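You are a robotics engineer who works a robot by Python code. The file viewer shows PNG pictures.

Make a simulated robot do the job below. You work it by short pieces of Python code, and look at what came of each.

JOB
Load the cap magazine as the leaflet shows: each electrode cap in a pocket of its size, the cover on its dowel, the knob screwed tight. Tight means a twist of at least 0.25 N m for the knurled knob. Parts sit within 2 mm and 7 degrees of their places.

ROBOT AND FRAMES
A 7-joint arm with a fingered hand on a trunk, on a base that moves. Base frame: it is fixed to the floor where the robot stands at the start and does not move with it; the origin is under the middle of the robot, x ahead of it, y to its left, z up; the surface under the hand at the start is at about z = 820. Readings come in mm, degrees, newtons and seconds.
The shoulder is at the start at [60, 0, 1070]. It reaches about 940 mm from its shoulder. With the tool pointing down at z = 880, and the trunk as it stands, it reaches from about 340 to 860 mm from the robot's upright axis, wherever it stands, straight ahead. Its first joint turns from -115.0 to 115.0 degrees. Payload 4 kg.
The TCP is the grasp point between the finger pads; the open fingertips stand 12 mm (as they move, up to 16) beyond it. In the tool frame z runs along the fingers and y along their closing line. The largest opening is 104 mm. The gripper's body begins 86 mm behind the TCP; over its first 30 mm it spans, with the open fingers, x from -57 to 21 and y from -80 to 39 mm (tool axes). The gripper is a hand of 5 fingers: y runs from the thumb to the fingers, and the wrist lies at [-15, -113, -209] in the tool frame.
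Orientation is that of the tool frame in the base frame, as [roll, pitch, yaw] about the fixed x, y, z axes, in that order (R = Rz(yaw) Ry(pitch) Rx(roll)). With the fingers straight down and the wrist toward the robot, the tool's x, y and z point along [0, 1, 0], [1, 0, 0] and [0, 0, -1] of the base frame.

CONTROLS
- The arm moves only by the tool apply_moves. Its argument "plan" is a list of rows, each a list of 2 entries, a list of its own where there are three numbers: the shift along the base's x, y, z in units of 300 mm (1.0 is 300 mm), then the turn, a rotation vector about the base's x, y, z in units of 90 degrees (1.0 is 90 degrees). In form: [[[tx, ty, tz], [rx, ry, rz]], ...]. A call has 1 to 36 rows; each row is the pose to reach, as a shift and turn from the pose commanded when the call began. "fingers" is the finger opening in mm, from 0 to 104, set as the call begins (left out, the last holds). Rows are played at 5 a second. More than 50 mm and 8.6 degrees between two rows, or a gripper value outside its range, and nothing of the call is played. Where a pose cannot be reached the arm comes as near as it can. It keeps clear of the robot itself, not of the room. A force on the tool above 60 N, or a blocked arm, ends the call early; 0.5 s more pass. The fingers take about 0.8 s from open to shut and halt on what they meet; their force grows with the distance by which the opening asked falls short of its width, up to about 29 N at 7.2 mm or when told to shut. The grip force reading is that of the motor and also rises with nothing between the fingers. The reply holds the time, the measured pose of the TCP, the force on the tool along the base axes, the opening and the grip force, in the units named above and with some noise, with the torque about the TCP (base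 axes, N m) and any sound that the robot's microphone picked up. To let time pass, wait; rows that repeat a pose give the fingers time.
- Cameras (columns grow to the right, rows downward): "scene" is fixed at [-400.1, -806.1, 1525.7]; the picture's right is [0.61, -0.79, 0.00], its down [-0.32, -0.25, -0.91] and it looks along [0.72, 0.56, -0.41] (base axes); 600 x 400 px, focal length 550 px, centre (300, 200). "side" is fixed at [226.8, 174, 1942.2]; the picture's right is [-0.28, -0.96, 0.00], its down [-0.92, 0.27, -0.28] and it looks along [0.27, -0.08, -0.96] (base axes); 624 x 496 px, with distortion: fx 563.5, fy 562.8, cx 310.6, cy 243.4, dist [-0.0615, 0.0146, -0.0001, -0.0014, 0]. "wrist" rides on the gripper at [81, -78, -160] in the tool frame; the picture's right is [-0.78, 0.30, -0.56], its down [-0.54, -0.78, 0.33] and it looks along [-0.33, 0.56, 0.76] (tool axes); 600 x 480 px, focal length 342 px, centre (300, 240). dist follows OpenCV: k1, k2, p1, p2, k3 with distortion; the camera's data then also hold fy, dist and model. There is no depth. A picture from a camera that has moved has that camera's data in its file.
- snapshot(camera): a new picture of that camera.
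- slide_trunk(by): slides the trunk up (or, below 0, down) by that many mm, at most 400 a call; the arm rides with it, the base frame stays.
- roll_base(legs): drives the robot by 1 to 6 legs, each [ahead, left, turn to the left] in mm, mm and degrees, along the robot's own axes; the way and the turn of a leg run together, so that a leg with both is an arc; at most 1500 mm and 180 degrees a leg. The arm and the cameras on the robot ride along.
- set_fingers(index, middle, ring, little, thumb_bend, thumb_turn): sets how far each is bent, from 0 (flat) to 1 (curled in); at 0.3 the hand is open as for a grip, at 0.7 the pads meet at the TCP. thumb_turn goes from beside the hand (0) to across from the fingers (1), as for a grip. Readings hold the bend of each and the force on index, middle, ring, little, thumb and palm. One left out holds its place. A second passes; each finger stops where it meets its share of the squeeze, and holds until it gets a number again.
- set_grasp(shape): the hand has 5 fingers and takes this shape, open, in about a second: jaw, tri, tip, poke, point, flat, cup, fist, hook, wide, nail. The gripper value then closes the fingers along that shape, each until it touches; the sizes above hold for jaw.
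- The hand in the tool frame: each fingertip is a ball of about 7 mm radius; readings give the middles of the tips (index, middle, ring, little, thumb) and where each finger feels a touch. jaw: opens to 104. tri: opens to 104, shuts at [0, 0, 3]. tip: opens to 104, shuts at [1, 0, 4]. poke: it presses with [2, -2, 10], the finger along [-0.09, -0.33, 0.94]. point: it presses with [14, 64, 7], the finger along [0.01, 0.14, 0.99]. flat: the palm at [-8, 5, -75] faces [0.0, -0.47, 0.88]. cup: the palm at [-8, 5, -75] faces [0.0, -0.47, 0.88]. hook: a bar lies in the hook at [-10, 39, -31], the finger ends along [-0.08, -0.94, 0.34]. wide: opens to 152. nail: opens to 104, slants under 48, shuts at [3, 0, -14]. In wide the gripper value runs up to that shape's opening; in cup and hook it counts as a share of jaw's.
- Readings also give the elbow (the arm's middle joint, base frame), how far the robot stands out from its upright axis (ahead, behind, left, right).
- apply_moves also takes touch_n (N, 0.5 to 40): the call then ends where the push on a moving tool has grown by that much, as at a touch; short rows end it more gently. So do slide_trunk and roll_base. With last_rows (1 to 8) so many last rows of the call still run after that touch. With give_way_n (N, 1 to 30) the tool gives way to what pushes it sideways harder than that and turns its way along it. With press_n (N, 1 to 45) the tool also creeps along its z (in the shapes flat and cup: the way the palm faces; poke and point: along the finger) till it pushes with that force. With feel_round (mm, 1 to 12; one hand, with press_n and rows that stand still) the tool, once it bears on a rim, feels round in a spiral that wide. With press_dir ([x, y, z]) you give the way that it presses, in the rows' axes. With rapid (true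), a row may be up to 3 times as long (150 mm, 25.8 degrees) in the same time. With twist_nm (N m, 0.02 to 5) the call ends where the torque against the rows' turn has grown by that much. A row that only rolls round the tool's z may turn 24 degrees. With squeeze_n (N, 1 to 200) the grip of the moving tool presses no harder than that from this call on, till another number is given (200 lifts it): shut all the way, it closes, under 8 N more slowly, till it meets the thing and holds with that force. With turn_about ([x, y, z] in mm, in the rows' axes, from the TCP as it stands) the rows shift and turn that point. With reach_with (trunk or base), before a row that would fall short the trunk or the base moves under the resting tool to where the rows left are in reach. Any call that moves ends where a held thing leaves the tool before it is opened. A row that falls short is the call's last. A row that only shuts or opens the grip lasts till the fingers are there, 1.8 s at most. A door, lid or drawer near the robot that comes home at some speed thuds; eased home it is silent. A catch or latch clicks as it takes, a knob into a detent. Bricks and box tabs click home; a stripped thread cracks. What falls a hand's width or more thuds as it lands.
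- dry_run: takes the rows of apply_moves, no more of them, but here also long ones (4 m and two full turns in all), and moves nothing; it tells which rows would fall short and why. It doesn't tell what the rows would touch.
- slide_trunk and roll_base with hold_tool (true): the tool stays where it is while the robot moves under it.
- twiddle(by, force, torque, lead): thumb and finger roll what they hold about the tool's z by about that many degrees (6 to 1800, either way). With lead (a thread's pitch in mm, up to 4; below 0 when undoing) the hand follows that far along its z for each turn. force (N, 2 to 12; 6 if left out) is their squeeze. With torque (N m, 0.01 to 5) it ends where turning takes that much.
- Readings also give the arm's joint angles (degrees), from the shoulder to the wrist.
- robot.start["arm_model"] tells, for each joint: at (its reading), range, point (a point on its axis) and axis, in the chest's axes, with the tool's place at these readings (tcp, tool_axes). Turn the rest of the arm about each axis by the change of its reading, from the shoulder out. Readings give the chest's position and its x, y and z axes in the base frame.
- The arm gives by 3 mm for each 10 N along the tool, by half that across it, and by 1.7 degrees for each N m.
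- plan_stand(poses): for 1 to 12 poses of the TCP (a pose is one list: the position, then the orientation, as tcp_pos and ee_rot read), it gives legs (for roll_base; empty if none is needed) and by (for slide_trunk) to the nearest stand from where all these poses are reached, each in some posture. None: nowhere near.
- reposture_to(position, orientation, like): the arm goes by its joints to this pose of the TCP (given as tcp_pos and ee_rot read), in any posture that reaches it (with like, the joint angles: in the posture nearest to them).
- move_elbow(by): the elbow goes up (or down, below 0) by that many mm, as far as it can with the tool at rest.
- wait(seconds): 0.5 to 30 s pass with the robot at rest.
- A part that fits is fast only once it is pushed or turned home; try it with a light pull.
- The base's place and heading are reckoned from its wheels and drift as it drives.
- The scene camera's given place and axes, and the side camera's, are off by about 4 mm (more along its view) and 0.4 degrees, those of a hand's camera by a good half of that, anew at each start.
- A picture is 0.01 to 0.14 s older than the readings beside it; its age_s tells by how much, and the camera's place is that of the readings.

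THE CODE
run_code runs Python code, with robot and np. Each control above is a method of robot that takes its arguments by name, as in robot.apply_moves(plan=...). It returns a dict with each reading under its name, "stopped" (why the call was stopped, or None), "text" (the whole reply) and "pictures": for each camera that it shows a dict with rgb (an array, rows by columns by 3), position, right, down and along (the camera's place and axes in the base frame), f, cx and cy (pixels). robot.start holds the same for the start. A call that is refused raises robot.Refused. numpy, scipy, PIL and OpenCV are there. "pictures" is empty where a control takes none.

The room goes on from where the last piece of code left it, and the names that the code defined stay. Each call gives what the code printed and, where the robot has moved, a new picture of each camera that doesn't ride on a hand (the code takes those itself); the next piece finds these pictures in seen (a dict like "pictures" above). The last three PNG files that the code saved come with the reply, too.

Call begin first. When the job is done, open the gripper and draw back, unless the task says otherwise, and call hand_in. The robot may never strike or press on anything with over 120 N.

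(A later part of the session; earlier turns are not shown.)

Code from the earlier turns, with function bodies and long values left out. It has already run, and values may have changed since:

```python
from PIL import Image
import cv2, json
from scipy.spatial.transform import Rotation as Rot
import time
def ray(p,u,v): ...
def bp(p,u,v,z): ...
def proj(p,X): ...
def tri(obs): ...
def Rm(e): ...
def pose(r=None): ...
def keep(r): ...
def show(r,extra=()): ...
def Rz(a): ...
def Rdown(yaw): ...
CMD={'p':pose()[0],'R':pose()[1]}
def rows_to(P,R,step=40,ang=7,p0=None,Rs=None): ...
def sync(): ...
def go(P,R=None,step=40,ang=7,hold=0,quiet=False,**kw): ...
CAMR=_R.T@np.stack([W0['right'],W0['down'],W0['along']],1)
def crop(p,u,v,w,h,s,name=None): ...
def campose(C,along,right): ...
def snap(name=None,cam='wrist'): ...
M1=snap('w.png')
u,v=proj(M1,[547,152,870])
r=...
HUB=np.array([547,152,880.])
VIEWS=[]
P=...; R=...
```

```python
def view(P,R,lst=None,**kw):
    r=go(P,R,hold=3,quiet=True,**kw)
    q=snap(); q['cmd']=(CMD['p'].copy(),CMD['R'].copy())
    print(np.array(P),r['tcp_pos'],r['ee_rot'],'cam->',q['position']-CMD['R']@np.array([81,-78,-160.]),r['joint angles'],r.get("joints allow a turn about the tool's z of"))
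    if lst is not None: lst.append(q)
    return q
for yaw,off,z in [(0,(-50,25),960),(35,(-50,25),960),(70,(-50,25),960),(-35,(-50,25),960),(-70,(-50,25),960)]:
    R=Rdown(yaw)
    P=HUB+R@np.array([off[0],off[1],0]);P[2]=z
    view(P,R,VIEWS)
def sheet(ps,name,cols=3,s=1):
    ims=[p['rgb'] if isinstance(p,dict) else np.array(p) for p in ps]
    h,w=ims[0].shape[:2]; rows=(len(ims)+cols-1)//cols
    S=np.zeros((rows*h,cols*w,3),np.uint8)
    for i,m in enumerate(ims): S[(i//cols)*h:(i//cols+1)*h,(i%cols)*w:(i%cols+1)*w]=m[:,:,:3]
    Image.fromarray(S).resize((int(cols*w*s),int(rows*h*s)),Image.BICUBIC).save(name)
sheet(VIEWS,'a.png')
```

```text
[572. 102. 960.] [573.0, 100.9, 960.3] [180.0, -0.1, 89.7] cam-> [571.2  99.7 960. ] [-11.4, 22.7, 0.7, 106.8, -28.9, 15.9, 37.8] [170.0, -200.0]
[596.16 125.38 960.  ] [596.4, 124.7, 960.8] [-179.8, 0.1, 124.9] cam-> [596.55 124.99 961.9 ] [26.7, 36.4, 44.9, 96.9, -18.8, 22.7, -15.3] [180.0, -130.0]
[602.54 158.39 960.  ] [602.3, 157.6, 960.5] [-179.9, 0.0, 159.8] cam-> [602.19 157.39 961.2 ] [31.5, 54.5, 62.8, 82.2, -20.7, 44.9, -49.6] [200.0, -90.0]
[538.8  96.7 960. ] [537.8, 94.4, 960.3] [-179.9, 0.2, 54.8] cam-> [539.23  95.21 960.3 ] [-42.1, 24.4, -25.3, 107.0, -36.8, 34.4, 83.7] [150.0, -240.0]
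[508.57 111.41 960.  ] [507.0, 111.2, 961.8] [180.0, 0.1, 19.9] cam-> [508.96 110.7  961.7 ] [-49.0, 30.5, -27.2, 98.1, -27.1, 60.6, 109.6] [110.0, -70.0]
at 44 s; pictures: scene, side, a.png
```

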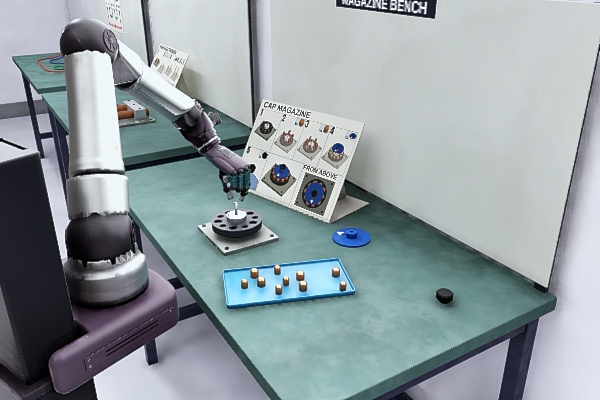

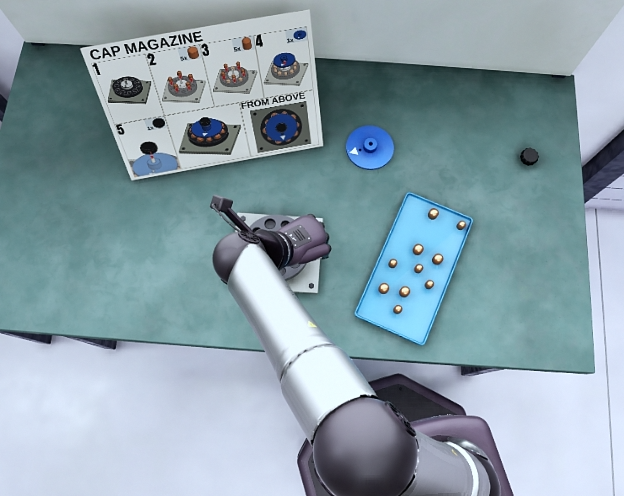

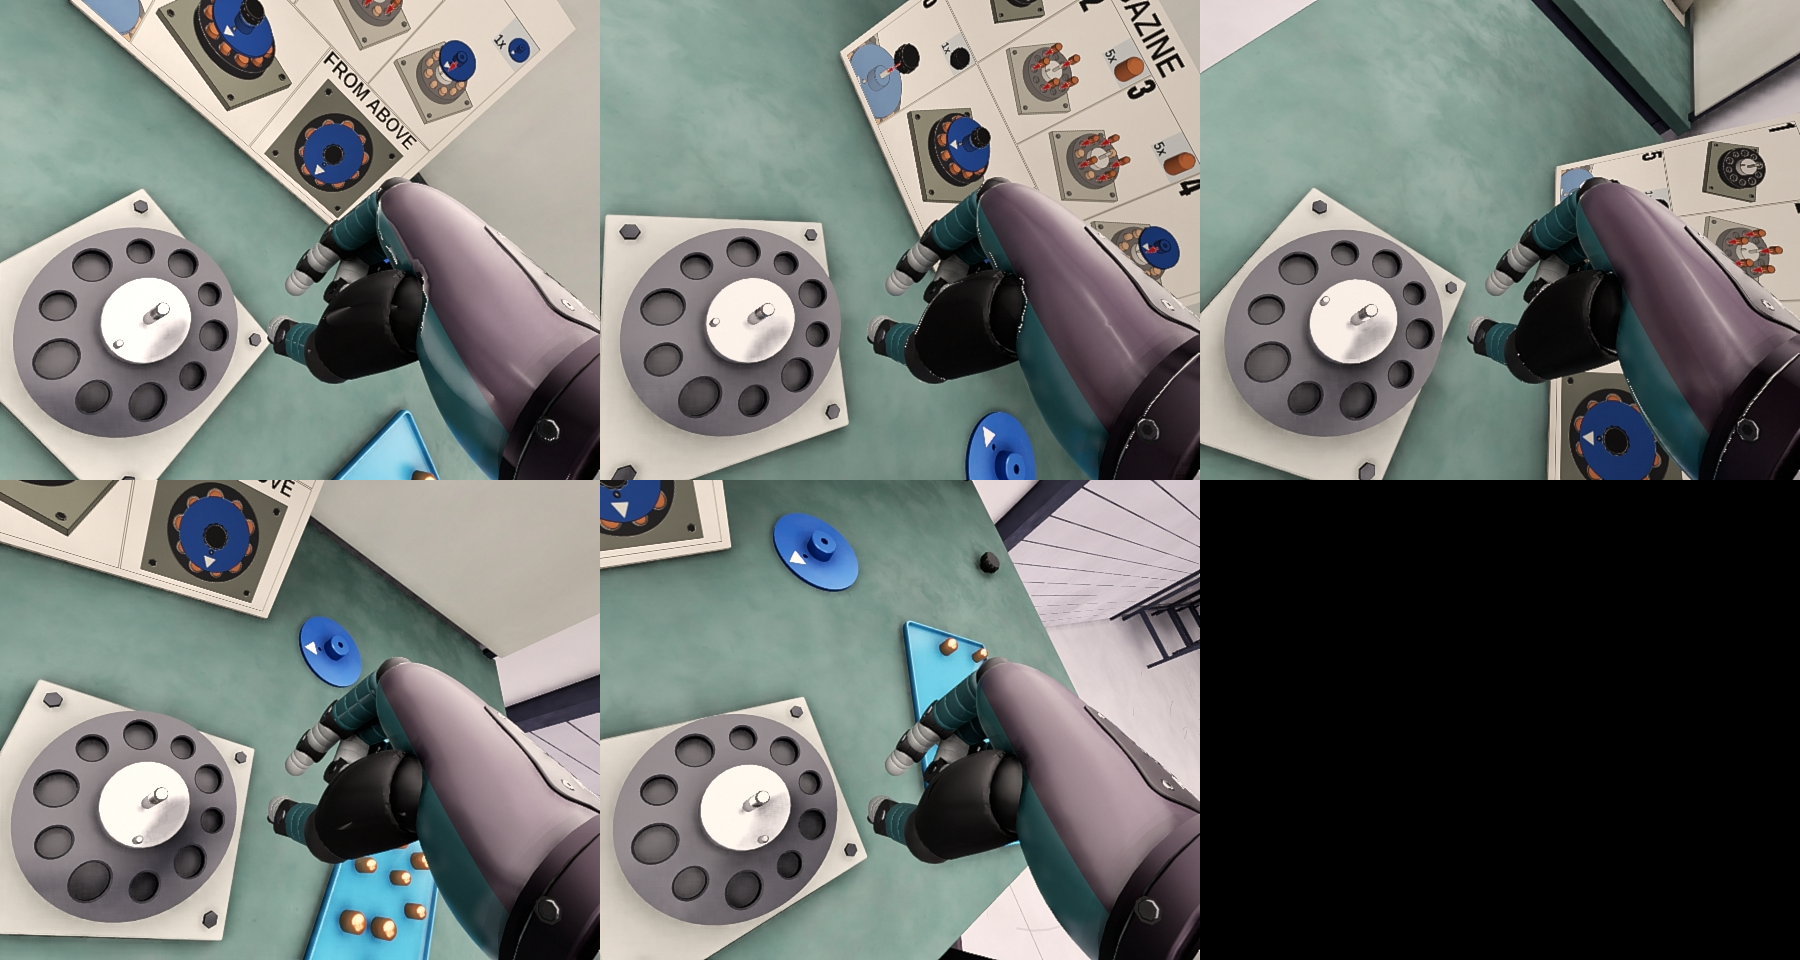

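```python
from scipy.optimize import least_squares
from scipy.ndimage import map_coordinates, gaussian_filter
def c2p(x,y,o,s): return (o[0]+(x+0.5)/s-0.5,o[1]+(y+0.5)/s-0.5)
m1=[(411,767),(571,829),(738,783),(846,650),(855,481),(764,341),(608,283),(445,325),(336,456),(322,622)]
v0=[(56,359),(93,396),(147,401),(192,375),(213,334),(209,293),(183,264),(140,251),(92,265),(58,305)]
PK=[]
for a,b in zip(m1,v0):
    X,e=tri([(M1,*c2p(*a,(121,129),5)),(VIEWS[0],*b)]); PK.append(X); print(X,e)
PK=np.array(PK); c=PK.mean(0); print(c,np.linalg.norm(PK[:,:2]-c[:2],axis=1),np.degrees(np.arctan2(*(PK-c)[:,1::-1].T)))
print('studtop',tri([(M1,*c2p(535,520,(121,129),5)),(VIEWS[0],163,309),(VIEWS[4],162,317)]))
print('dowel',tri([(M1,*c2p(515,664,(121,129),5)),(VIEWS[0],119,342),(VIEWS[2],125,299)]))
```

```text
[508.46 187.25 862.55] [[0.1, 0.4], [0.2, -0.7]]
[497.59 158.08 862.4 ] [[-0.0, 0.0], [0.0, -0.1]]
[505.73 127.76 862.68] [[0.0, 0.2], [0.1, -0.3]]
[530.09 108.2  863.62] [[-0.0, -0.1], [-0.0, 0.1]]
[561.55 106.7  862.95] [[-0.1, -0.3], [-0.0, 0.3]]
[587.83 123.7  863.3 ] [[-0.2, -0.3], [-0.0, 0.3]]
[597.91 152.36 864.82] [[0.1, 0.3], [0.1, -0.4]]
[590.59 182.97 863.35] [[-0.0, 0.0], [0.0, -0.1]]
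[566.08 202.72 862.76] [[-0.0, -0.0], [-0.0, 0.0]]
[535.16 204.23 862.93] [[0.0, 0.1], [0.0, -0.2]]
[548.1  155.4  863.14] [50.85 50.58 50.59 50.52 50.52 50.83 49.9  50.65 50.63 50.52] [ 141.21  176.96 -146.88 -110.89  -74.56  -38.58   -3.49   32.99   69.2   104.84]
studtop (array([548.54, 154.45, 913.69]), [[0.6, -0.6], [0.6, -0.8], [0.4, 1.9]])
dowel (array([526.28, 163.57, 885.9 ]), [[0.1, 0.6], [-0.7, 1.0], [2.0, 0.2]])
at 44 s; pictures: none, as the robot has not moved
```

```python
MG=dict(cx=548.1,cy=155.4,z=863.1,ph=141.2,Rp=50.5,rb=11.2,rs=9.5,Rd=67.5,Rh=27,zh=878)
def pocket(i,M=None):
    M=M or MG; a=np.radians(M['ph']+36*i); return np.array([M['cx']+M['Rp']*np.cos(a),M['cy']+M['Rp']*np.sin(a),M['z']])
def circ(c,r,n=48,a0=0,a1=360):
    t=np.radians(np.linspace(a0,a1,n,endpoint=(a1-a0!=360))); return np.array(c)+np.stack([r*np.cos(t),r*np.sin(t),0*t],1)
def gray(p):
    if 'g' not in p: p['g']=gaussian_filter(p['rgb'].astype(float).mean(2),0.6)
    return p['g']
def edges(p,c,r,sign,w=2.0,n=48,thr=8,img=None,a0=0,a1=360):
    g=gray(p) if img is None else img
    rs=np.linspace(r-w,r+w,41); out=[]
    t=np.radians(np.linspace(a0,a1,n,endpoint=(a1-a0!=360)))
    for a in t:
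        X=np.array(c)+np.outer(rs,[np.cos(a),np.sin(a),0]); uv=proj(p,X)
        if uv.min()<2 or uv[:,0].max()>g.shape[1]-3 or uv[:,1].max()>g.shape[0]-3: continue
        v=map_coordinates(g,[uv[:,1],uv[:,0]],order=3,prefilter=False)
        ds=np.linalg.norm(uv[1]-uv[0]); d=sign*np.gradient(v)/ds
        k=np.argmax(d)
        if k in(0,40) or d[k]<thr: continue
        den=d[k-1]-2*d[k]+d[k+1]; o=0.5*(d[k-1]-d[k+1])/den if den!=0 else 0
        out.append(uv[k]+o*(uv[k+1]-uv[k-1])/2)
    return np.array(out).reshape(-1,2)
def cam_of(p): return np.array(p['position'],float),np.stack([p['right'],p['down'],p['along']],1)
def mkcam(p,C,Rc):
    q=dict(p); q['position']=C; q['right'],q['down'],q['along']=Rc.T; return q
def adj(p,ext=None,dv=None):
    C,Rc=cam_of(p)
    if ext is not None:
        C=C+Rc@ext[:3]; Rc=Rc@Rot.from_rotvec(ext[3:6],degrees=True).as_matrix()
    if dv is not None:
        piv=C+Rc[:,2]*190
        D=Rot.from_rotvec(dv[3:6],degrees=True).as_matrix(); C=piv+D@(C-piv)+dv[:3]; Rc=D@Rc
    return mkcam(p,C,Rc)
def bpn(p,uv,z):
    d=p['along']+np.outer((uv[:,0]-p['cx'])/p['f'],p['right'])+np.outer((uv[:,1]-p['cy'])/p['f'],p['down'])
    return p['position']+d*((z-p['position'][2])/d[:,2])[:,None]
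def feats(M):
    F=[(pocket(i,M),M['rb'] if i%2==0 else M['rs'],1) for i in range(10)]
    F.append((np.array([M['cx'],M['cy'],M['zh']]),M['Rh'],-1))
    return F
def overlay(p,curves,box,s,name=None,pts=None):
    x0,y0,w,h=box
    im=np.array(Image.fromarray(p['rgb']).crop((x0,y0,x0+w,y0+h)).resize((w*s,h*s),Image.BICUBIC))
    for cv_ in curves:
        uv=(np.atleast_2d(proj(p,cv_))-[x0,y0]+0.5)*s-0.5
        for a in uv: cv2.circle(im,(int(round(a[0])),int(round(a[1]))),1,(255,0,0),-1)
    if pts is not None:
        for a in (np.array(pts)-[x0,y0]+0.5)*s-0.5: cv2.circle(im,(int(round(a[0])),int(round(a[1]))),1,(0,255,0),-1)
    if name: Image.fromarray(im).save(name)
    return im
ALL=[M1]+VIEWS
keys=['cx','cy','z','ph','Rp','rb','rs','Rh','zh']
x=np.concatenate([[MG[k] for k in keys],np.zeros(6+6*len(ALL))])
def unpack(x):
    M=dict(MG); M.update(zip(keys,x[:9])); return M,x[9:15],x[15:].reshape(-1,6)
for it,w in enumerate([3,2,1.2]):
    M,ext,dv=unpack(x)
    E=[[edges(adj(p,ext,d),c,r,s,w=w) for c,r,s in feats(M)] for p,d in zip(ALL,dv)]
    def res(x):
        M,ext,dv=unpack(x); o=[]
        for p,d,e in zip(ALL,dv,E):
            q=adj(p,ext,d)
            for (c,r,s),uv in zip(feats(M),e):
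                if len(uv): o.append((np.linalg.norm(bpn(q,uv,c[2])[:,:2]-c[:2],axis=1)-r)/0.3)
        o+= [ext[:3]/2.5,ext[3:]/0.25,(dv[:,:3]/0.7).ravel(),(dv[:,3:]/0.1).ravel()]
        return np.concatenate(o)
    sol=least_squares(res,x,loss='soft_l1'); x=sol.x
    print(np.median(np.abs(sol.fun))*0.3)
M,ext,dv=unpack(x); print({k:round(v,2) for k,v in M.items()},ext); print(dv)
MG=M;EXT=ext.copy()
q=adj(VIEWS[0],ext,dv[1]); overlay(q,[circ(c,r) for c,r,s in feats(M)]+[circ([M['cx'],M['cy'],M['z']],M['Rd'],120)],(0,210,250,240),5,'a.png');
```

```text
0.007369498182352663
0.002523032918584727
4.302976088076383e-46
{'cx': np.float64(546.66), 'cy': np.float64(150.51), 'z': np.float64(1052.32), 'ph': np.float64(142.19), 'Rp': np.float64(-0.0), 'rb': np.float64(0.02), 'rs': np.float64(0.02), 'Rd': 67.5, 'Rh': np.float64(0.01), 'zh': np.float64(1052.32)} [ 0.  0. -0. -0.  0. -0.]
[[ 0.  0.  0. -0.  0.  0.]
 [ 0.  0.  0.  0.  0.  0.]
 [ 0. -0.  0. -0.  0. -0.]
 [-0.  0. -0. -0. -0. -0.]
 [-0. -0. -0. -0.  0. -0.]
 [ 0. -0.  0. -0.  0. -0.]]
at 44 s; pictures: a.png
```

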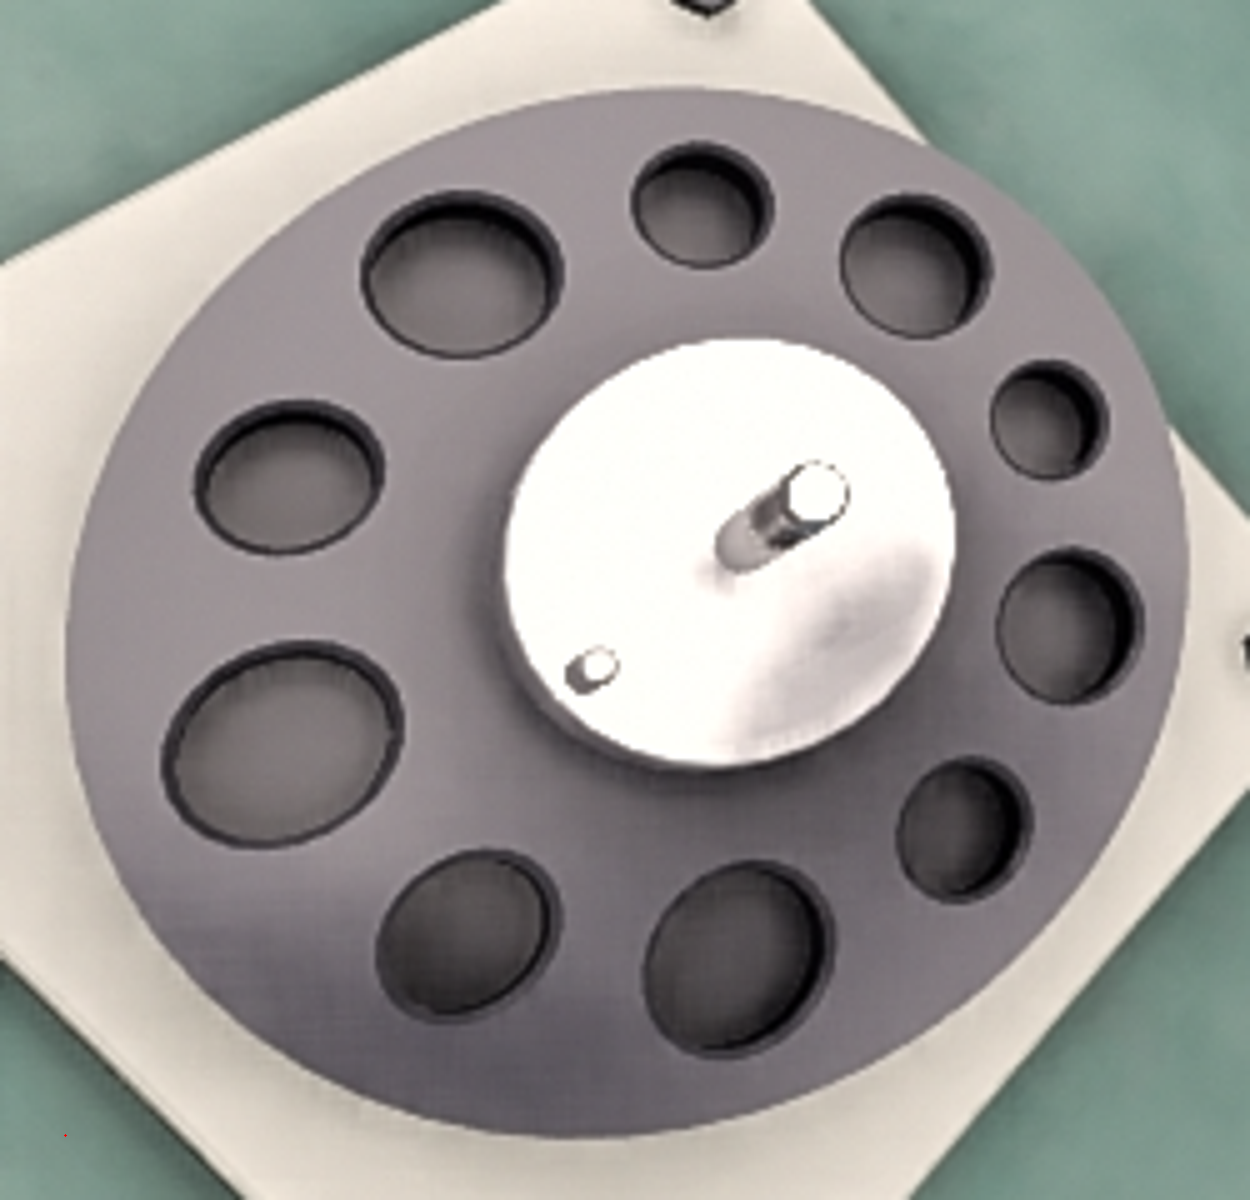

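```python
MG=dict(cx=548.1,cy=155.4,z=863.1,ph=141.2,Rp=50.5,rb=11.2,rs=9.5,Rd=67.5,Rh=27,zh=878)
def cres(q,uv,c,r):
    X=bpn(q,uv,c[2]); d=X-c; d[:,2]=0; d/=np.linalg.norm(d,axis=1)[:,None]
    Y=c+d*r; a=np.atleast_2d(proj(q,Y)); T=np.stack([-d[:,1],d[:,0],0*d[:,0]],1)
    t=np.atleast_2d(proj(q,Y+T*0.01))-a; t/=np.linalg.norm(t,axis=1)[:,None]
    e=uv-a; return e[:,0]*t[:,1]-e[:,1]*t[:,0]
x=np.concatenate([[MG[k] for k in keys],np.zeros(6+6*len(ALL))])
for it,w in enumerate([3,2,1.2]):
    M,ext,dv=unpack(x)
    E=[[edges(adj(p,ext,d),c,r,s,w=w) for c,r,s in feats(M)] for p,d in zip(ALL,dv)]
    def res(x):
        M,ext,dv=unpack(x); o=[]
        for p,d,e in zip(ALL,dv,E):
            q=adj(p,ext,d)
            for (c,r,s),uv in zip(feats(M),e):
                if len(uv):
                    t=cres(q,uv,c,r)/0.4; o.append(np.sign(t)*np.sqrt(np.log1p(t*t)))
        o+= [ext[:3]/2.5,ext[3:]/0.25,(dv[:,:3]/0.7).ravel(),(dv[:,3:]/0.1).ravel()]
        return np.concatenate(o)
    sol=least_squares(res,x,max_nfev=25); x=sol.x
    print(np.median(np.abs(sol.fun))*0.4)
M,ext,dv=unpack(x); print({k:round(float(v),2) for k,v in M.items()},ext); print(dv)
MG=M;EXT=ext.copy()
q=adj(VIEWS[0],ext,dv[1]); overlay(q,[circ(c,r) for c,r,s in feats(M)]+[circ([M['cx'],M['cy'],M['z']],M['Rd'],120)],(0,210,250,240),5,'a.png');
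```

```text
0.0882425630543933
0.08973065852654569
0.08134768307249617
{'cx': 547.67, 'cy': 153.78, 'z': 869.44, 'ph': 141.38, 'Rp': 49.26, 'rb': 11.3, 'rs': 9.33, 'Rd': 67.5, 'Rh': 26.49, 'zh': 883.41} [-0.14  0.31  2.29 -0.02  0.11 -0.36]
[[ 0.75  0.19  1.15  0.04 -0.02 -0.04]
 [ 0.34 -0.23 -0.13 -0.   -0.01 -0.02]
 [-0.02 -0.01 -1.06 -0.03 -0.03  0.04]
 [-0.02  0.12  0.02 -0.03 -0.05 -0.02]
 [-0.24  0.14  0.02  0.04  0.04  0.03]
 [-0.81 -0.2   0.   -0.03  0.01  0.03]]
at 44 s; pictures: a.png
```

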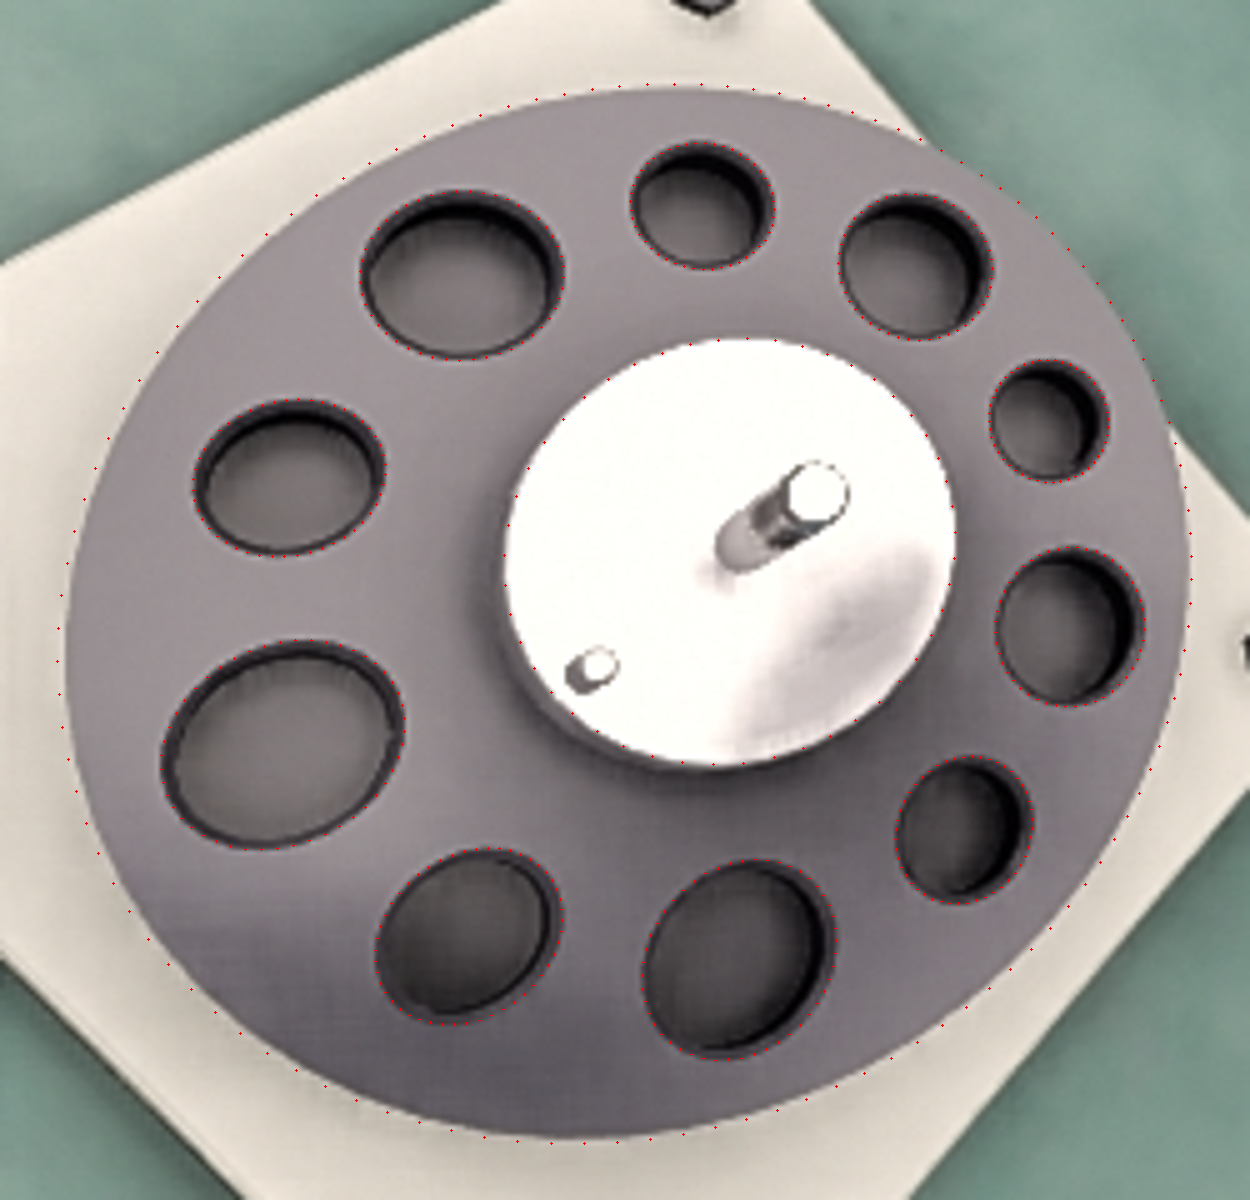

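```python
for yaw,off,z in [(-70,(-30,-50),1000),(0,(-10,-60),960),(0,(-80,70),990),(0,(-70,-30),1090),(0,(-70,-10),940)]:
    R=Rdown(yaw)
    P=HUB+R@np.array([off[0],off[1],0]);P[2]=z
    view(P,R,VIEWS)
TV=[]
view([500,-110,980],Rdown(0),TV)
view([580,-220,980],Rdown(0),TV)
view([450,-150,950],Rdown(-35),TV)
sheet(VIEWS[5:]+TV,'a.png')
```

```text
[ 501.71  188.72 1000.  ] [502.2, 187.0, 1002.6] [180.0, 0.2, 19.9] cam-> [ 502.26  188.8  1002.7 ] [-54.3, 31.6, -24.9, 87.9, -24.4, 72.9, 111.2] [90.0, -80.0]
[487. 142. 960.] [486.3, 141.0, 961.1] [179.8, 0.2, 89.9] cam-> [486.8 141.7 960.3] [-36.8, 13.8, -16.3, 119.9, -38.8, 15.2, 56.9] [180.0, 0.0]
[617.  72. 990.] [615.6, 70.4, 992.9] [179.9, 0.2, 89.9] cam-> [615.4  71.8 991.8] [-4.5, 24.8, 3.5, 97.2, -16.3, 21.7, 20.4] [140.0, -140.0]
[ 517.   82. 1090.] [515.0, 80.5, 1091.2] [179.8, 0.2, 89.9] cam-> [ 516.2   81.9 1090.1] [-5.6, 2.9, 5.7, 107.1, -13.0, 34.0, 19.8] [140.0, -160.0]
[537.  82. 940.] [537.3, 84.3, 942.4] [180.0, 0.2, 89.9] cam-> [536.4  81.7 942.3] [-14.5, 20.2, -4.5, 114.7, -30.0, 10.1, 38.8] [190.0, -210.0]
[ 500 -110  980] [499.7, -112.4, 982.7] [180.0, 0.2, 89.9] cam-> [ 501.1 -112.9  982. ] [55.6, 15.5, 38.7, 116.1, 9.2, 16.9, -28.8] [10.0, -190.0]
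[ 580 -220  980] [580.8, -222.6, 979.8] [180.0, 0.1, 89.9] cam-> [ 582.4 -223.4  979.3] [53.3, 32.9, 31.7, 92.2, 2.6, 26.2, -32.6] [170.0, -110.0]
[ 450 -150  950] [450.3, -150.2, 952.8] [-179.9, 0.1, 54.9] cam-> [ 450.23 -149.79  952.1 ] [-5.5, 11.2, -26.0, 126.1, -31.0, 9.6, 45.5] [200.0, 0.0]
at 58 s; pictures: scene, side, a.png
```

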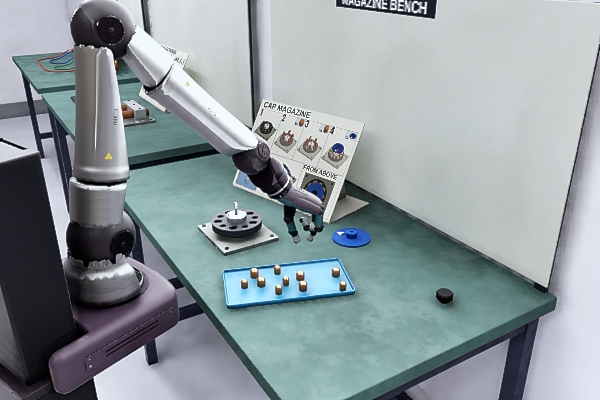

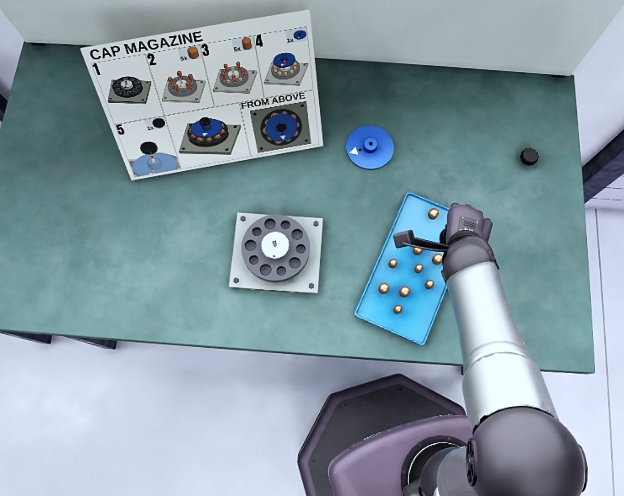

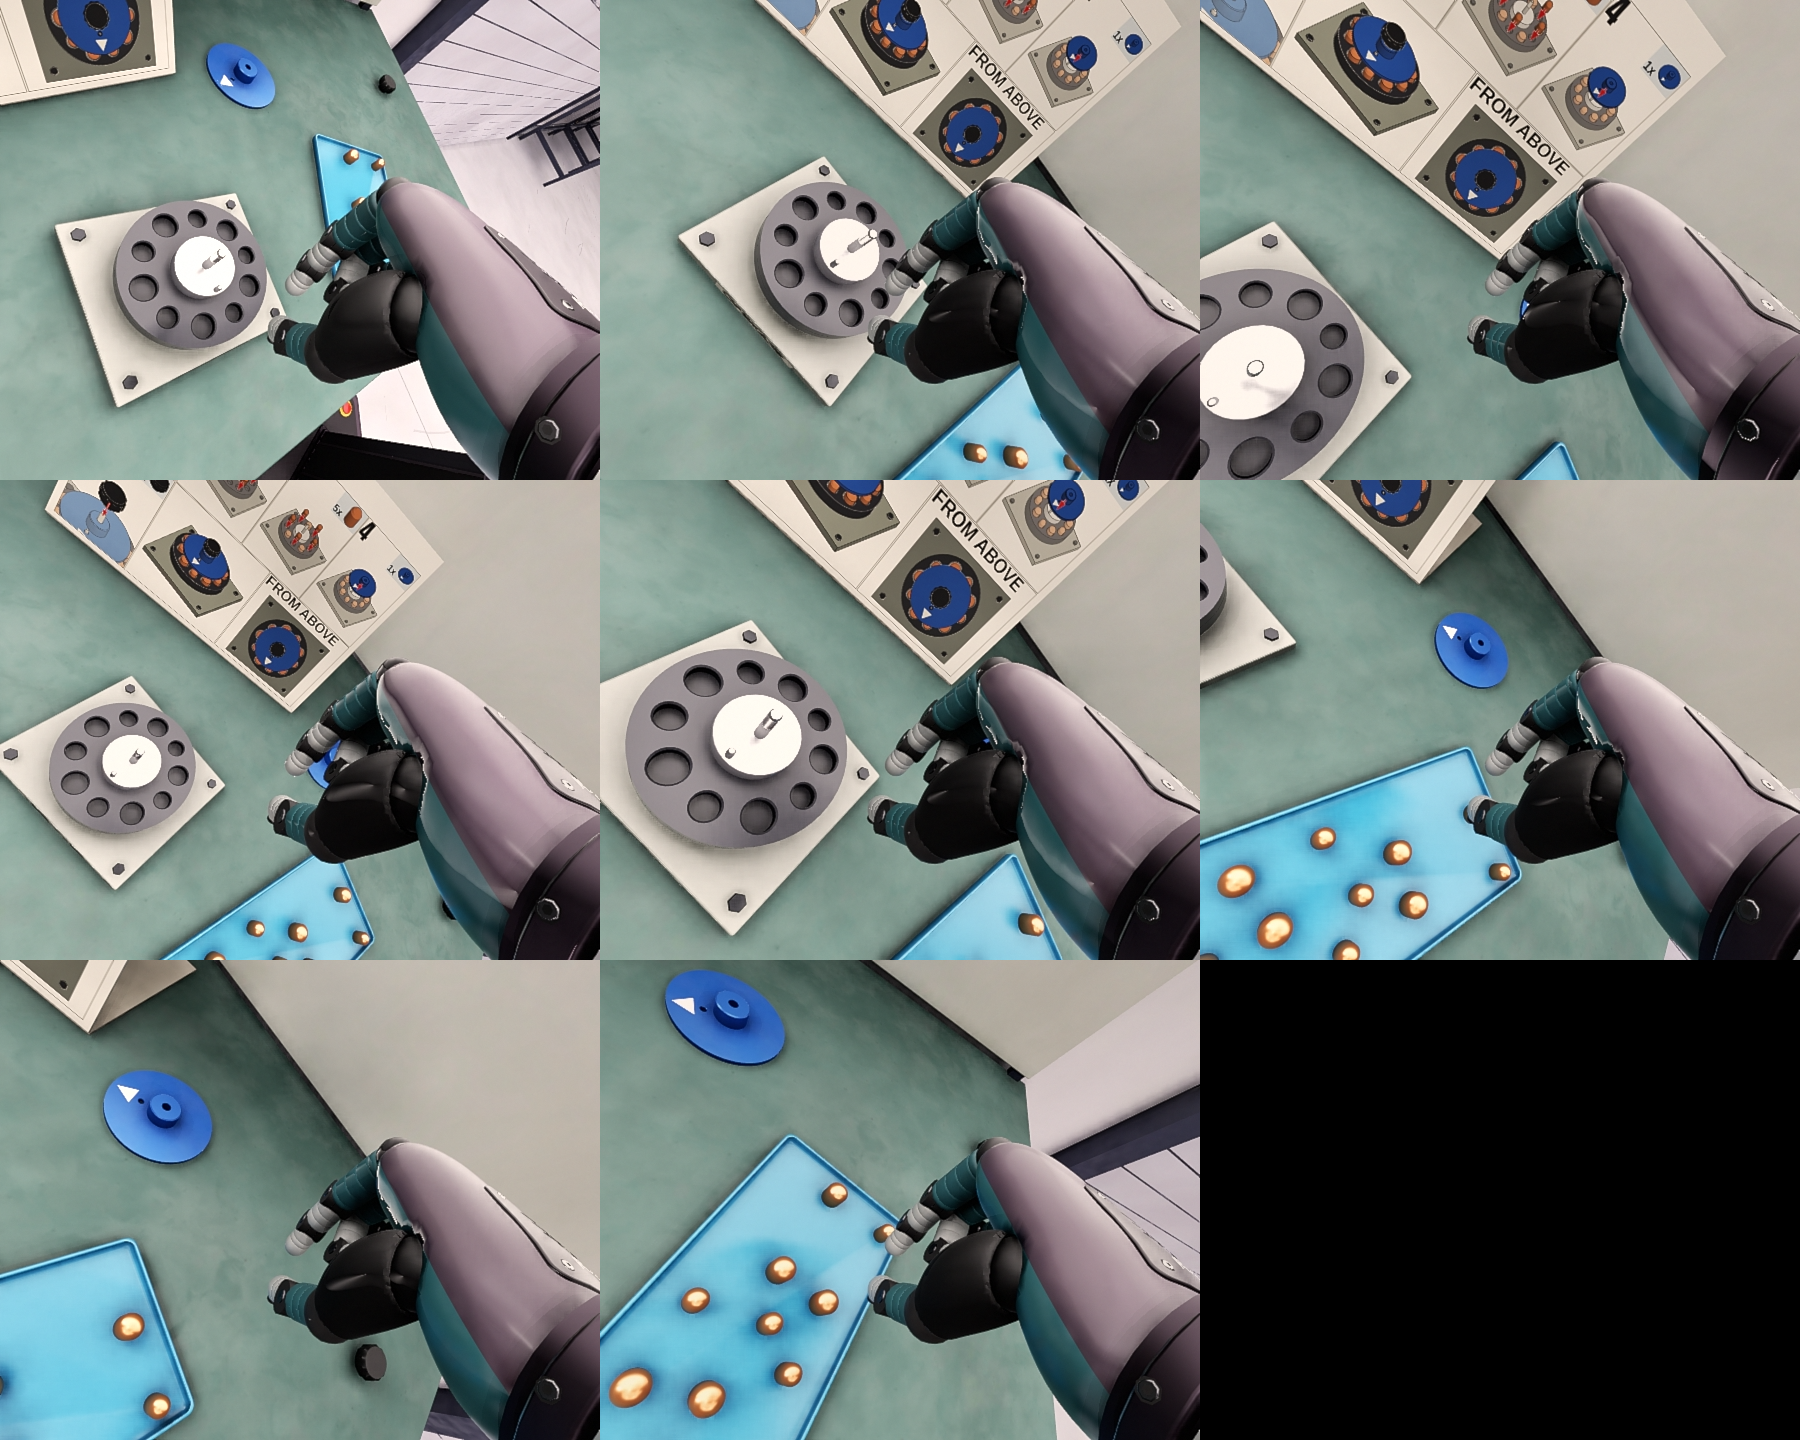

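```python
ALL=[M1]+VIEWS
x=np.concatenate([[MG[k] for k in keys],EXT,np.zeros(6*len(ALL))])
x[:9]=[547.9,154.5,866,141.4,50,11.45,9.45,26.9,880]
def bundle(x,ws=(3.5,2,1.2),sp=0.8,sr=0.08):
  for it,w in enumerate(ws):
    M,ext,dv=unpack(x)
    E=[[edges(adj(p,ext,d),c,r,s,w=w,n=32) for c,r,s in feats(M)] for p,d in zip(ALL,dv)]
    def res(x):
        M,ext,dv=unpack(x); o=[]
        for p,d,e in zip(ALL,dv,E):
            q=adj(p,ext,d)
            for (c,r,s),uv in zip(feats(M),e):
                if len(uv):
                    t=cres(q,uv,c,r)/0.4; o.append(np.sign(t)*np.sqrt(np.log1p(t*t)))
        o+= [ext[:3]/2.0,ext[3:]/0.25,(dv[:,:3]/sp).ravel(),(dv[:,3:]/sr).ravel()]
        return np.concatenate(o)
    sol=least_squares(res,x,max_nfev=12); x=sol.x
    print(np.median(np.abs(sol.fun))*0.4)
  return x,sol
t=time.time(); x,sol=bundle(x); print(time.time()-t)
M,ext,dv=unpack(x); print({k:round(float(v),2) for k,v in M.items()},ext); print(dv)
print(np.sqrt(np.diag(np.linalg.inv(sol.jac.T@sol.jac)))[:15])
MG=M;EXT=ext.copy()
for p,d in zip(VIEWS,dv[1:]):
    q=adj(p,None,d); C,Rc=cam_of(q)
    Rt=Rc@CAMR.T; tc=C-Rt@np.array([81,-78,-160.]); C0_,Rc0=cam_of(p); tc0=C0_-Rc0@CAMR.T@np.array([81,-78,-160.])
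    print('vis-cmd',tc-p['cmd'][0],' vis-tcp',tc-p['tcp'],' vis-cam',tc-tc0)
```

```text
0.10330387817856324
0.10142465890007452
0.08996809131678253
68.78395104408264
{'cx': 548.05, 'cy': 154.1, 'z': 867.41, 'ph': 141.4, 'Rp': 49.92, 'rb': 11.44, 'rs': 9.44, 'Rd': 67.5, 'Rh': 26.86, 'zh': 881.62} [ 0.11 -0.22  1.08 -0.07  0.06 -0.43]
[[ 0.64 -0.2   1.91  0.02 -0.01 -0.08]
 [ 0.53 -0.08  0.05  0.   -0.03 -0.04]
 [ 0.28  0.05 -0.9   0.   -0.03  0.01]
 [ 0.43  0.14  0.19  0.02 -0.03 -0.04]
 [-0.11  0.45  0.21  0.02  0.    0.01]
 [-0.62  0.18  0.17 -0.03 -0.01  0.01]
 [-0.38 -1.07 -0.5   0.02  0.06  0.  ]
 [-0.65 -0.55 -0.22  0.04  0.07  0.02]
 [-0.52 -0.49 -0.57 -0.01  0.01  0.04]
 [-0.83  0.2   0.4   0.    0.01 -0.01]
 [ 1.24  1.37 -0.75 -0.03  0.01  0.07]]
[0.39 0.39 1.33 0.17 0.21 0.05 0.04 0.11 1.3  0.75 0.55 1.05 0.1  0.07 0.13]
vis-cmd [-0.7  -2.61 -0.02]  vis-tcp [-1.7  -1.51 -0.32]  vis-cam [ 0.52 -0.06  0.03]
vis-cmd [ 0.07 -1.    0.68]  vis-tcp [-0.17 -0.32 -0.12]  vis-cam [ 0.29  0.05 -0.9 ]
vis-cmd [-0.01 -1.19  1.26]  vis-tcp [ 0.22 -0.4   0.76]  vis-cam [0.42 0.14 0.19]
vis-cmd [-0.37 -1.47  0.78]  vis-tcp [0.63 0.83 0.48]  vis-cam [-0.11  0.45  0.21]
vis-cmd [-0.41 -0.46  1.87]  vis-tcp [ 1.16 -0.25  0.07]  vis-cam [-0.62  0.17  0.16]
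vis-cmd [ 0.31 -1.3   2.41]  vis-tcp [-0.19  0.42 -0.19]  vis-cam [-0.4  -1.07 -0.47]
vis-cmd [-0.37 -1.31  0.61]  vis-tcp [ 0.33 -0.31 -0.49]  vis-cam [-0.66 -0.55 -0.19]
vis-cmd [-1.62 -1.12  1.71]  vis-tcp [-0.22  0.48 -1.19]  vis-cam [-0.51 -0.51 -0.56]
vis-cmd [-1.26 -0.28  0.93]  vis-tcp [ 0.74  1.22 -0.27]  vis-cam [-0.84  0.2   0.41]
vis-cmd [0.22 0.58 1.62]  vis-tcp [-0.08 -1.72 -0.78]  vis-cam [ 1.25  1.33 -0.73]
at 58 s; pictures: none, as the robot has not moved
```

```python
def A(p): return adj(p,EXT)
side=seen['side']
T0,T1,T2=[A(p) for p in TV]
crop(TV[0],150,390,300,180,4,'a.png'); crop(TV[2],150,340,300,280,4,'b.png')
crop(A(VIEWS[4]),360,175,100,100,8,'c.png');
```

```text
crop origin 0 300 scale 4
crop origin 0 200 scale 4
crop origin 310 125 scale 8
at 58 s; pictures: a.png, b.png, c.png
```

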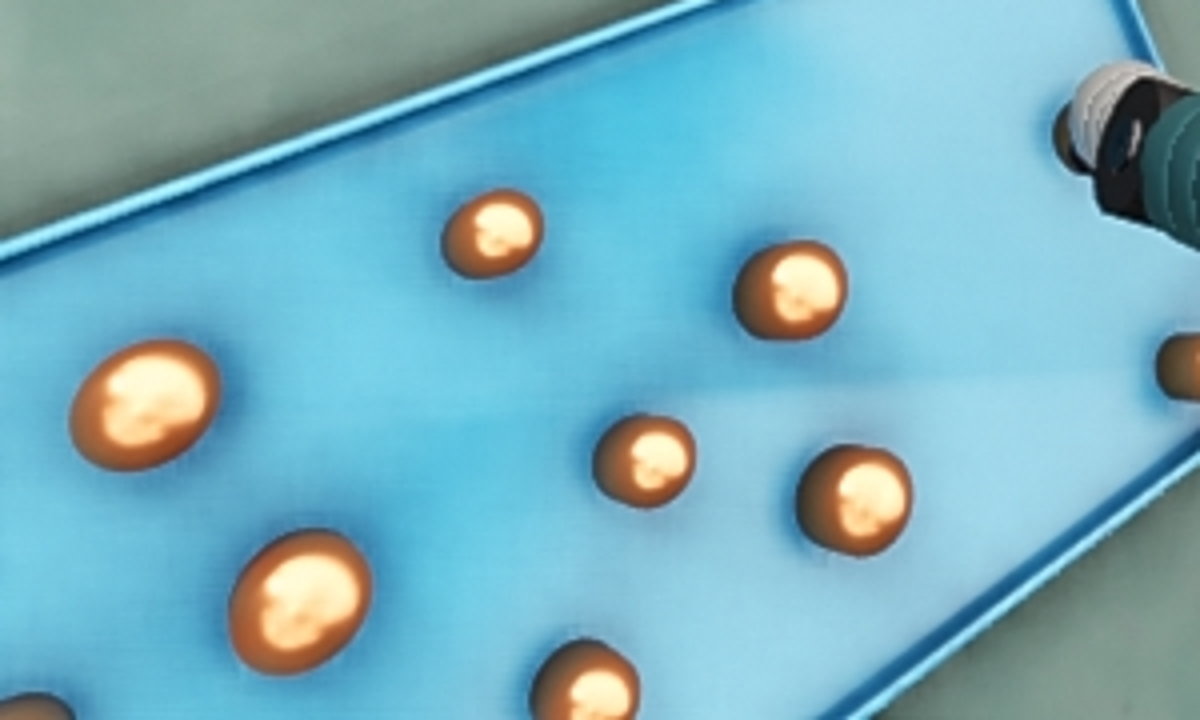

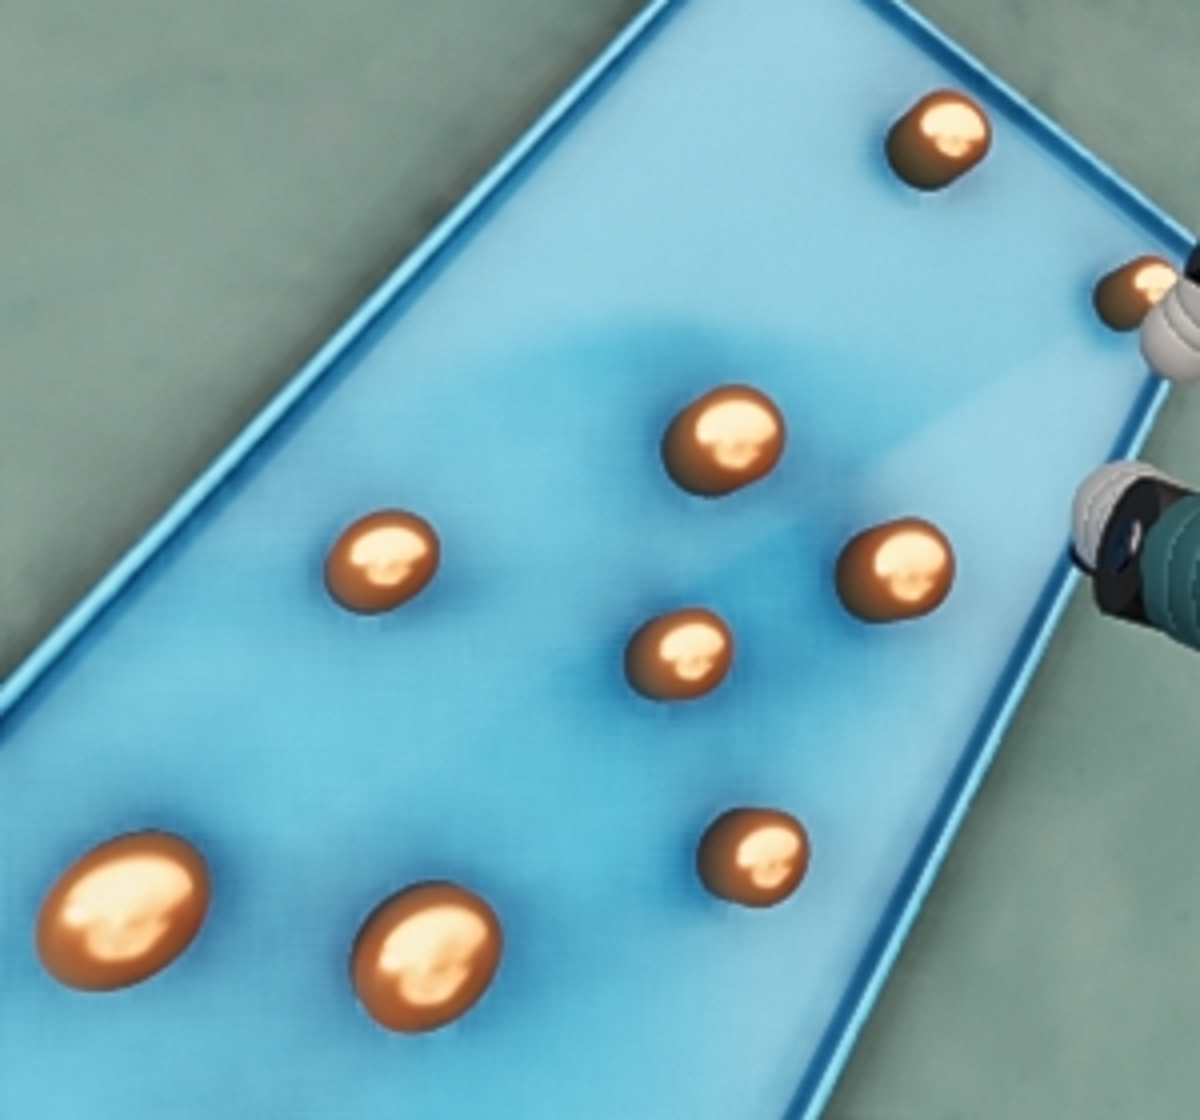

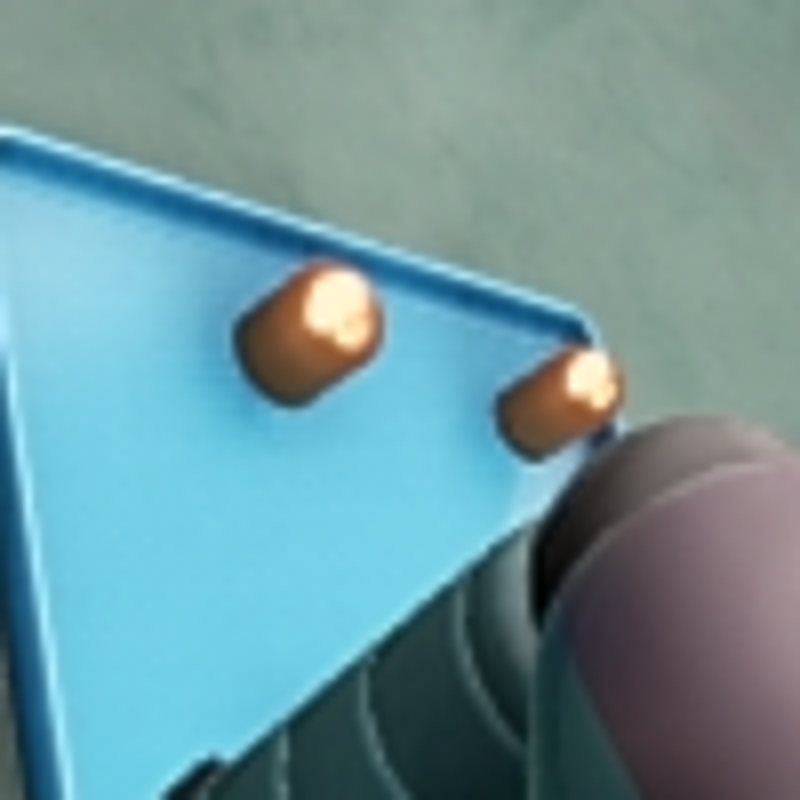

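```python
DIRS=np.stack([np.cos(np.radians(np.arange(0,360,10))),np.sin(np.radians(np.arange(0,360,10)))],1)
def blob(p,u,v,half=32,thr=-25,S=4):
    H,W=p['rgb'].shape[:2]
    x0=max(0,int(u)-half);y0=max(0,int(v)-half);x1=min(W,int(u)+half);y1=min(H,int(v)+half)
    if x1-x0<8 or y1-y0<8 or not(0<u<W and 0<v<H): return None
    a=p['rgb'][y0:y1,x0:x1].astype(np.float32); f=a[...,0]-a[...,2]
    f=cv2.resize(f,None,fx=S,fy=S,interpolation=cv2.INTER_CUBIC)
    m=(f>thr).astype(np.uint8)
    cs,_=cv2.findContours(m,cv2.RETR_EXTERNAL,cv2.CHAIN_APPROX_NONE)
    for c in cs:
        if cv2.pointPolygonTest(c,((u-x0)*S,(v-y0)*S),False)>=0:
            c=c[:,0,:].astype(float)
            if c.min()<1 or c[:,0].max()>m.shape[1]-2 or c[:,1].max()>m.shape[0]-2: return None
            return (c+0.5)/S-0.5+[x0,y0]
    return None
def capmodel(x,y,z0,r,h1,h,n=36):
    L=[circ([x,y,z0],r,n)]
    for a in np.radians([0,25,50,70]):
        L.append(circ([x,y,z0+h1+(h-h1)*np.sin(a)],r*np.cos(a),n))
    return np.vstack(L)
sidepx=[(433,214),(461,225),(418,249),(438,259),(393,263),(419,268),(429,285),(384,288),(405,292),(398,309)]
CAPS=[]
for u,v in sidepx:
    X=bp(side,u,v,845); CAPS.append(X)
CAPS=np.array(CAPS)
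print(proj(T0,CAPS)); print(proj(T2,CAPS))
```

```text
[[276.85 337.43]
 [302.59 397.57]
 [197.33 378.92]
 [214.   434.45]
 [119.76 365.4 ]
 [160.12 424.19]
 [140.54 488.54]
 [ 28.42 410.84]
 [ 66.9  464.87]
 [ -9.82 508.2 ]]
[[239.01 236.97]
 [290.24 275.39]
 [185.27 313.88]
 [229.93 348.12]
 [ 97.7  346.22]
 [175.11 369.38]
 [191.75 424.73]
 [ 31.46 437.3 ]
 [109.24 451.19]
 [ 61.24 524.92]]
at 58 s; pictures: none, as the robot has not moved
```

```python
view([400,-60,950],Rdown(-35),TV)
view([400,-110,960],Rdown(20),TV)
view([520,-200,960],Rdown(20),TV)
sheet(TV[3:],'a.png')
TA=[A(p) for p in TV]+[A(VIEWS[4]),A(VIEWS[5]),A(VIEWS[3])]
OBS=[]
for i,X in enumerate(CAPS):
    o=[]
    for j,p in enumerate(TA):
        u,v=proj(p,X+[4,0,0]); b=blob(p,u,v)
        if b is not None:
            ar=cv2.contourArea(b.astype(np.float32)); hull=cv2.contourArea(cv2.convexHull(b.astype(np.float32)))
            if ar/hull>0.94 and ar>100: o.append((j,(b@DIRS.T).max(0)))
    OBS.append(o); print(i,[j for j,_ in o])
def res(x):
    z0,h1,h=x[:3]; c=x[3:33].reshape(10,3); d=x[33:].reshape(-1,3); o=[d.ravel()/0.8]
    for i in range(10):
        m=capmodel(c[i,0],c[i,1],z0,c[i,2],h1,h)
        for j,s in OBS[i]: o.append(((proj(TA[j],m-d[j])@DIRS.T).max(0)-s)/0.7)
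    return np.concatenate(o)
x0=np.concatenate([[830,17,24],np.c_[CAPS[:,:2],np.full(10,9)].ravel(),np.zeros(3*len(TA))])
sol=least_squares(res,x0,loss='soft_l1',max_nfev=30); print(sol.x[:3],np.median(np.abs(sol.fun))*0.7); print(sol.x[3:33].reshape(10,3)); print(sol.x[33:].reshape(-1,3))
CF=sol.x.copy()
```

```text
[400 -60 950] [399.5, -63.1, 951.7] [179.9, 0.2, 55.1] cam-> [399.43 -63.39 949.8 ] [-39.8, 0.6, -42.4, 137.4, -63.5, 20.9, 89.0] [200.0, -10.0]
[ 400 -110  960] [399.5, -111.0, 962.5] [-179.7, 0.1, 109.9] cam-> [ 400.8  -112.04  962.4 ] [-80.2, -17.9, -107.7, 128.1, 27.1, 24.7, -74.5] [260.0, -30.0]
[ 520 -200  960] [446.0, -145.0, 961.6] [-179.7, 0.0, 109.8] cam-> [ 446.54 -146.47  960.69] [-112.0, -18.0, -142.2, 118.1, 38.0, 30.0, -84.1] [20.0, 0.0]
0 [1, 2, 3, 6, 7]
1 [0, 1]
2 [0, 2, 3, 4, 5]
3 [0, 2, 5, 8]
4 [0, 2, 3, 4, 5]
5 [0, 2, 3, 4, 5, 8]
6 [2, 4, 5, 8]
7 [0, 2, 3, 4, 5, 8]
8 [0, 2, 3, 4, 5, 8]
9 [3, 4, 5]
[825.61  15.16  19.02] 0.14355828579283525
[[ 534.9  -181.77    9.76]
 [ 494.51 -229.4     7.77]
 [ 470.89 -125.22    9.78]
 [ 440.12 -157.02    9.81]
 [ 457.6   -66.04    7.76]
 [ 432.56 -113.04    7.74]
 [ 395.15 -122.78    7.7 ]
 [ 413.66  -32.13    9.84]
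 [ 395.39  -69.98    9.82]
 [ 365.41  -45.14    7.74]]
[[-0.4  -0.38  0.14]
 [-0.02  0.62  0.09]
 [ 1.   -1.23 -0.21]
 [ 1.4  -0.2   1.15]
 [ 0.15  0.13 -0.29]
 [-0.89  0.05  0.01]
 [-0.46 -0.07  0.25]
 [-0.65  0.41 -0.51]
 [ 0.47  0.27 -0.22]]
at 63 s; pictures: scene, side, a.png
```

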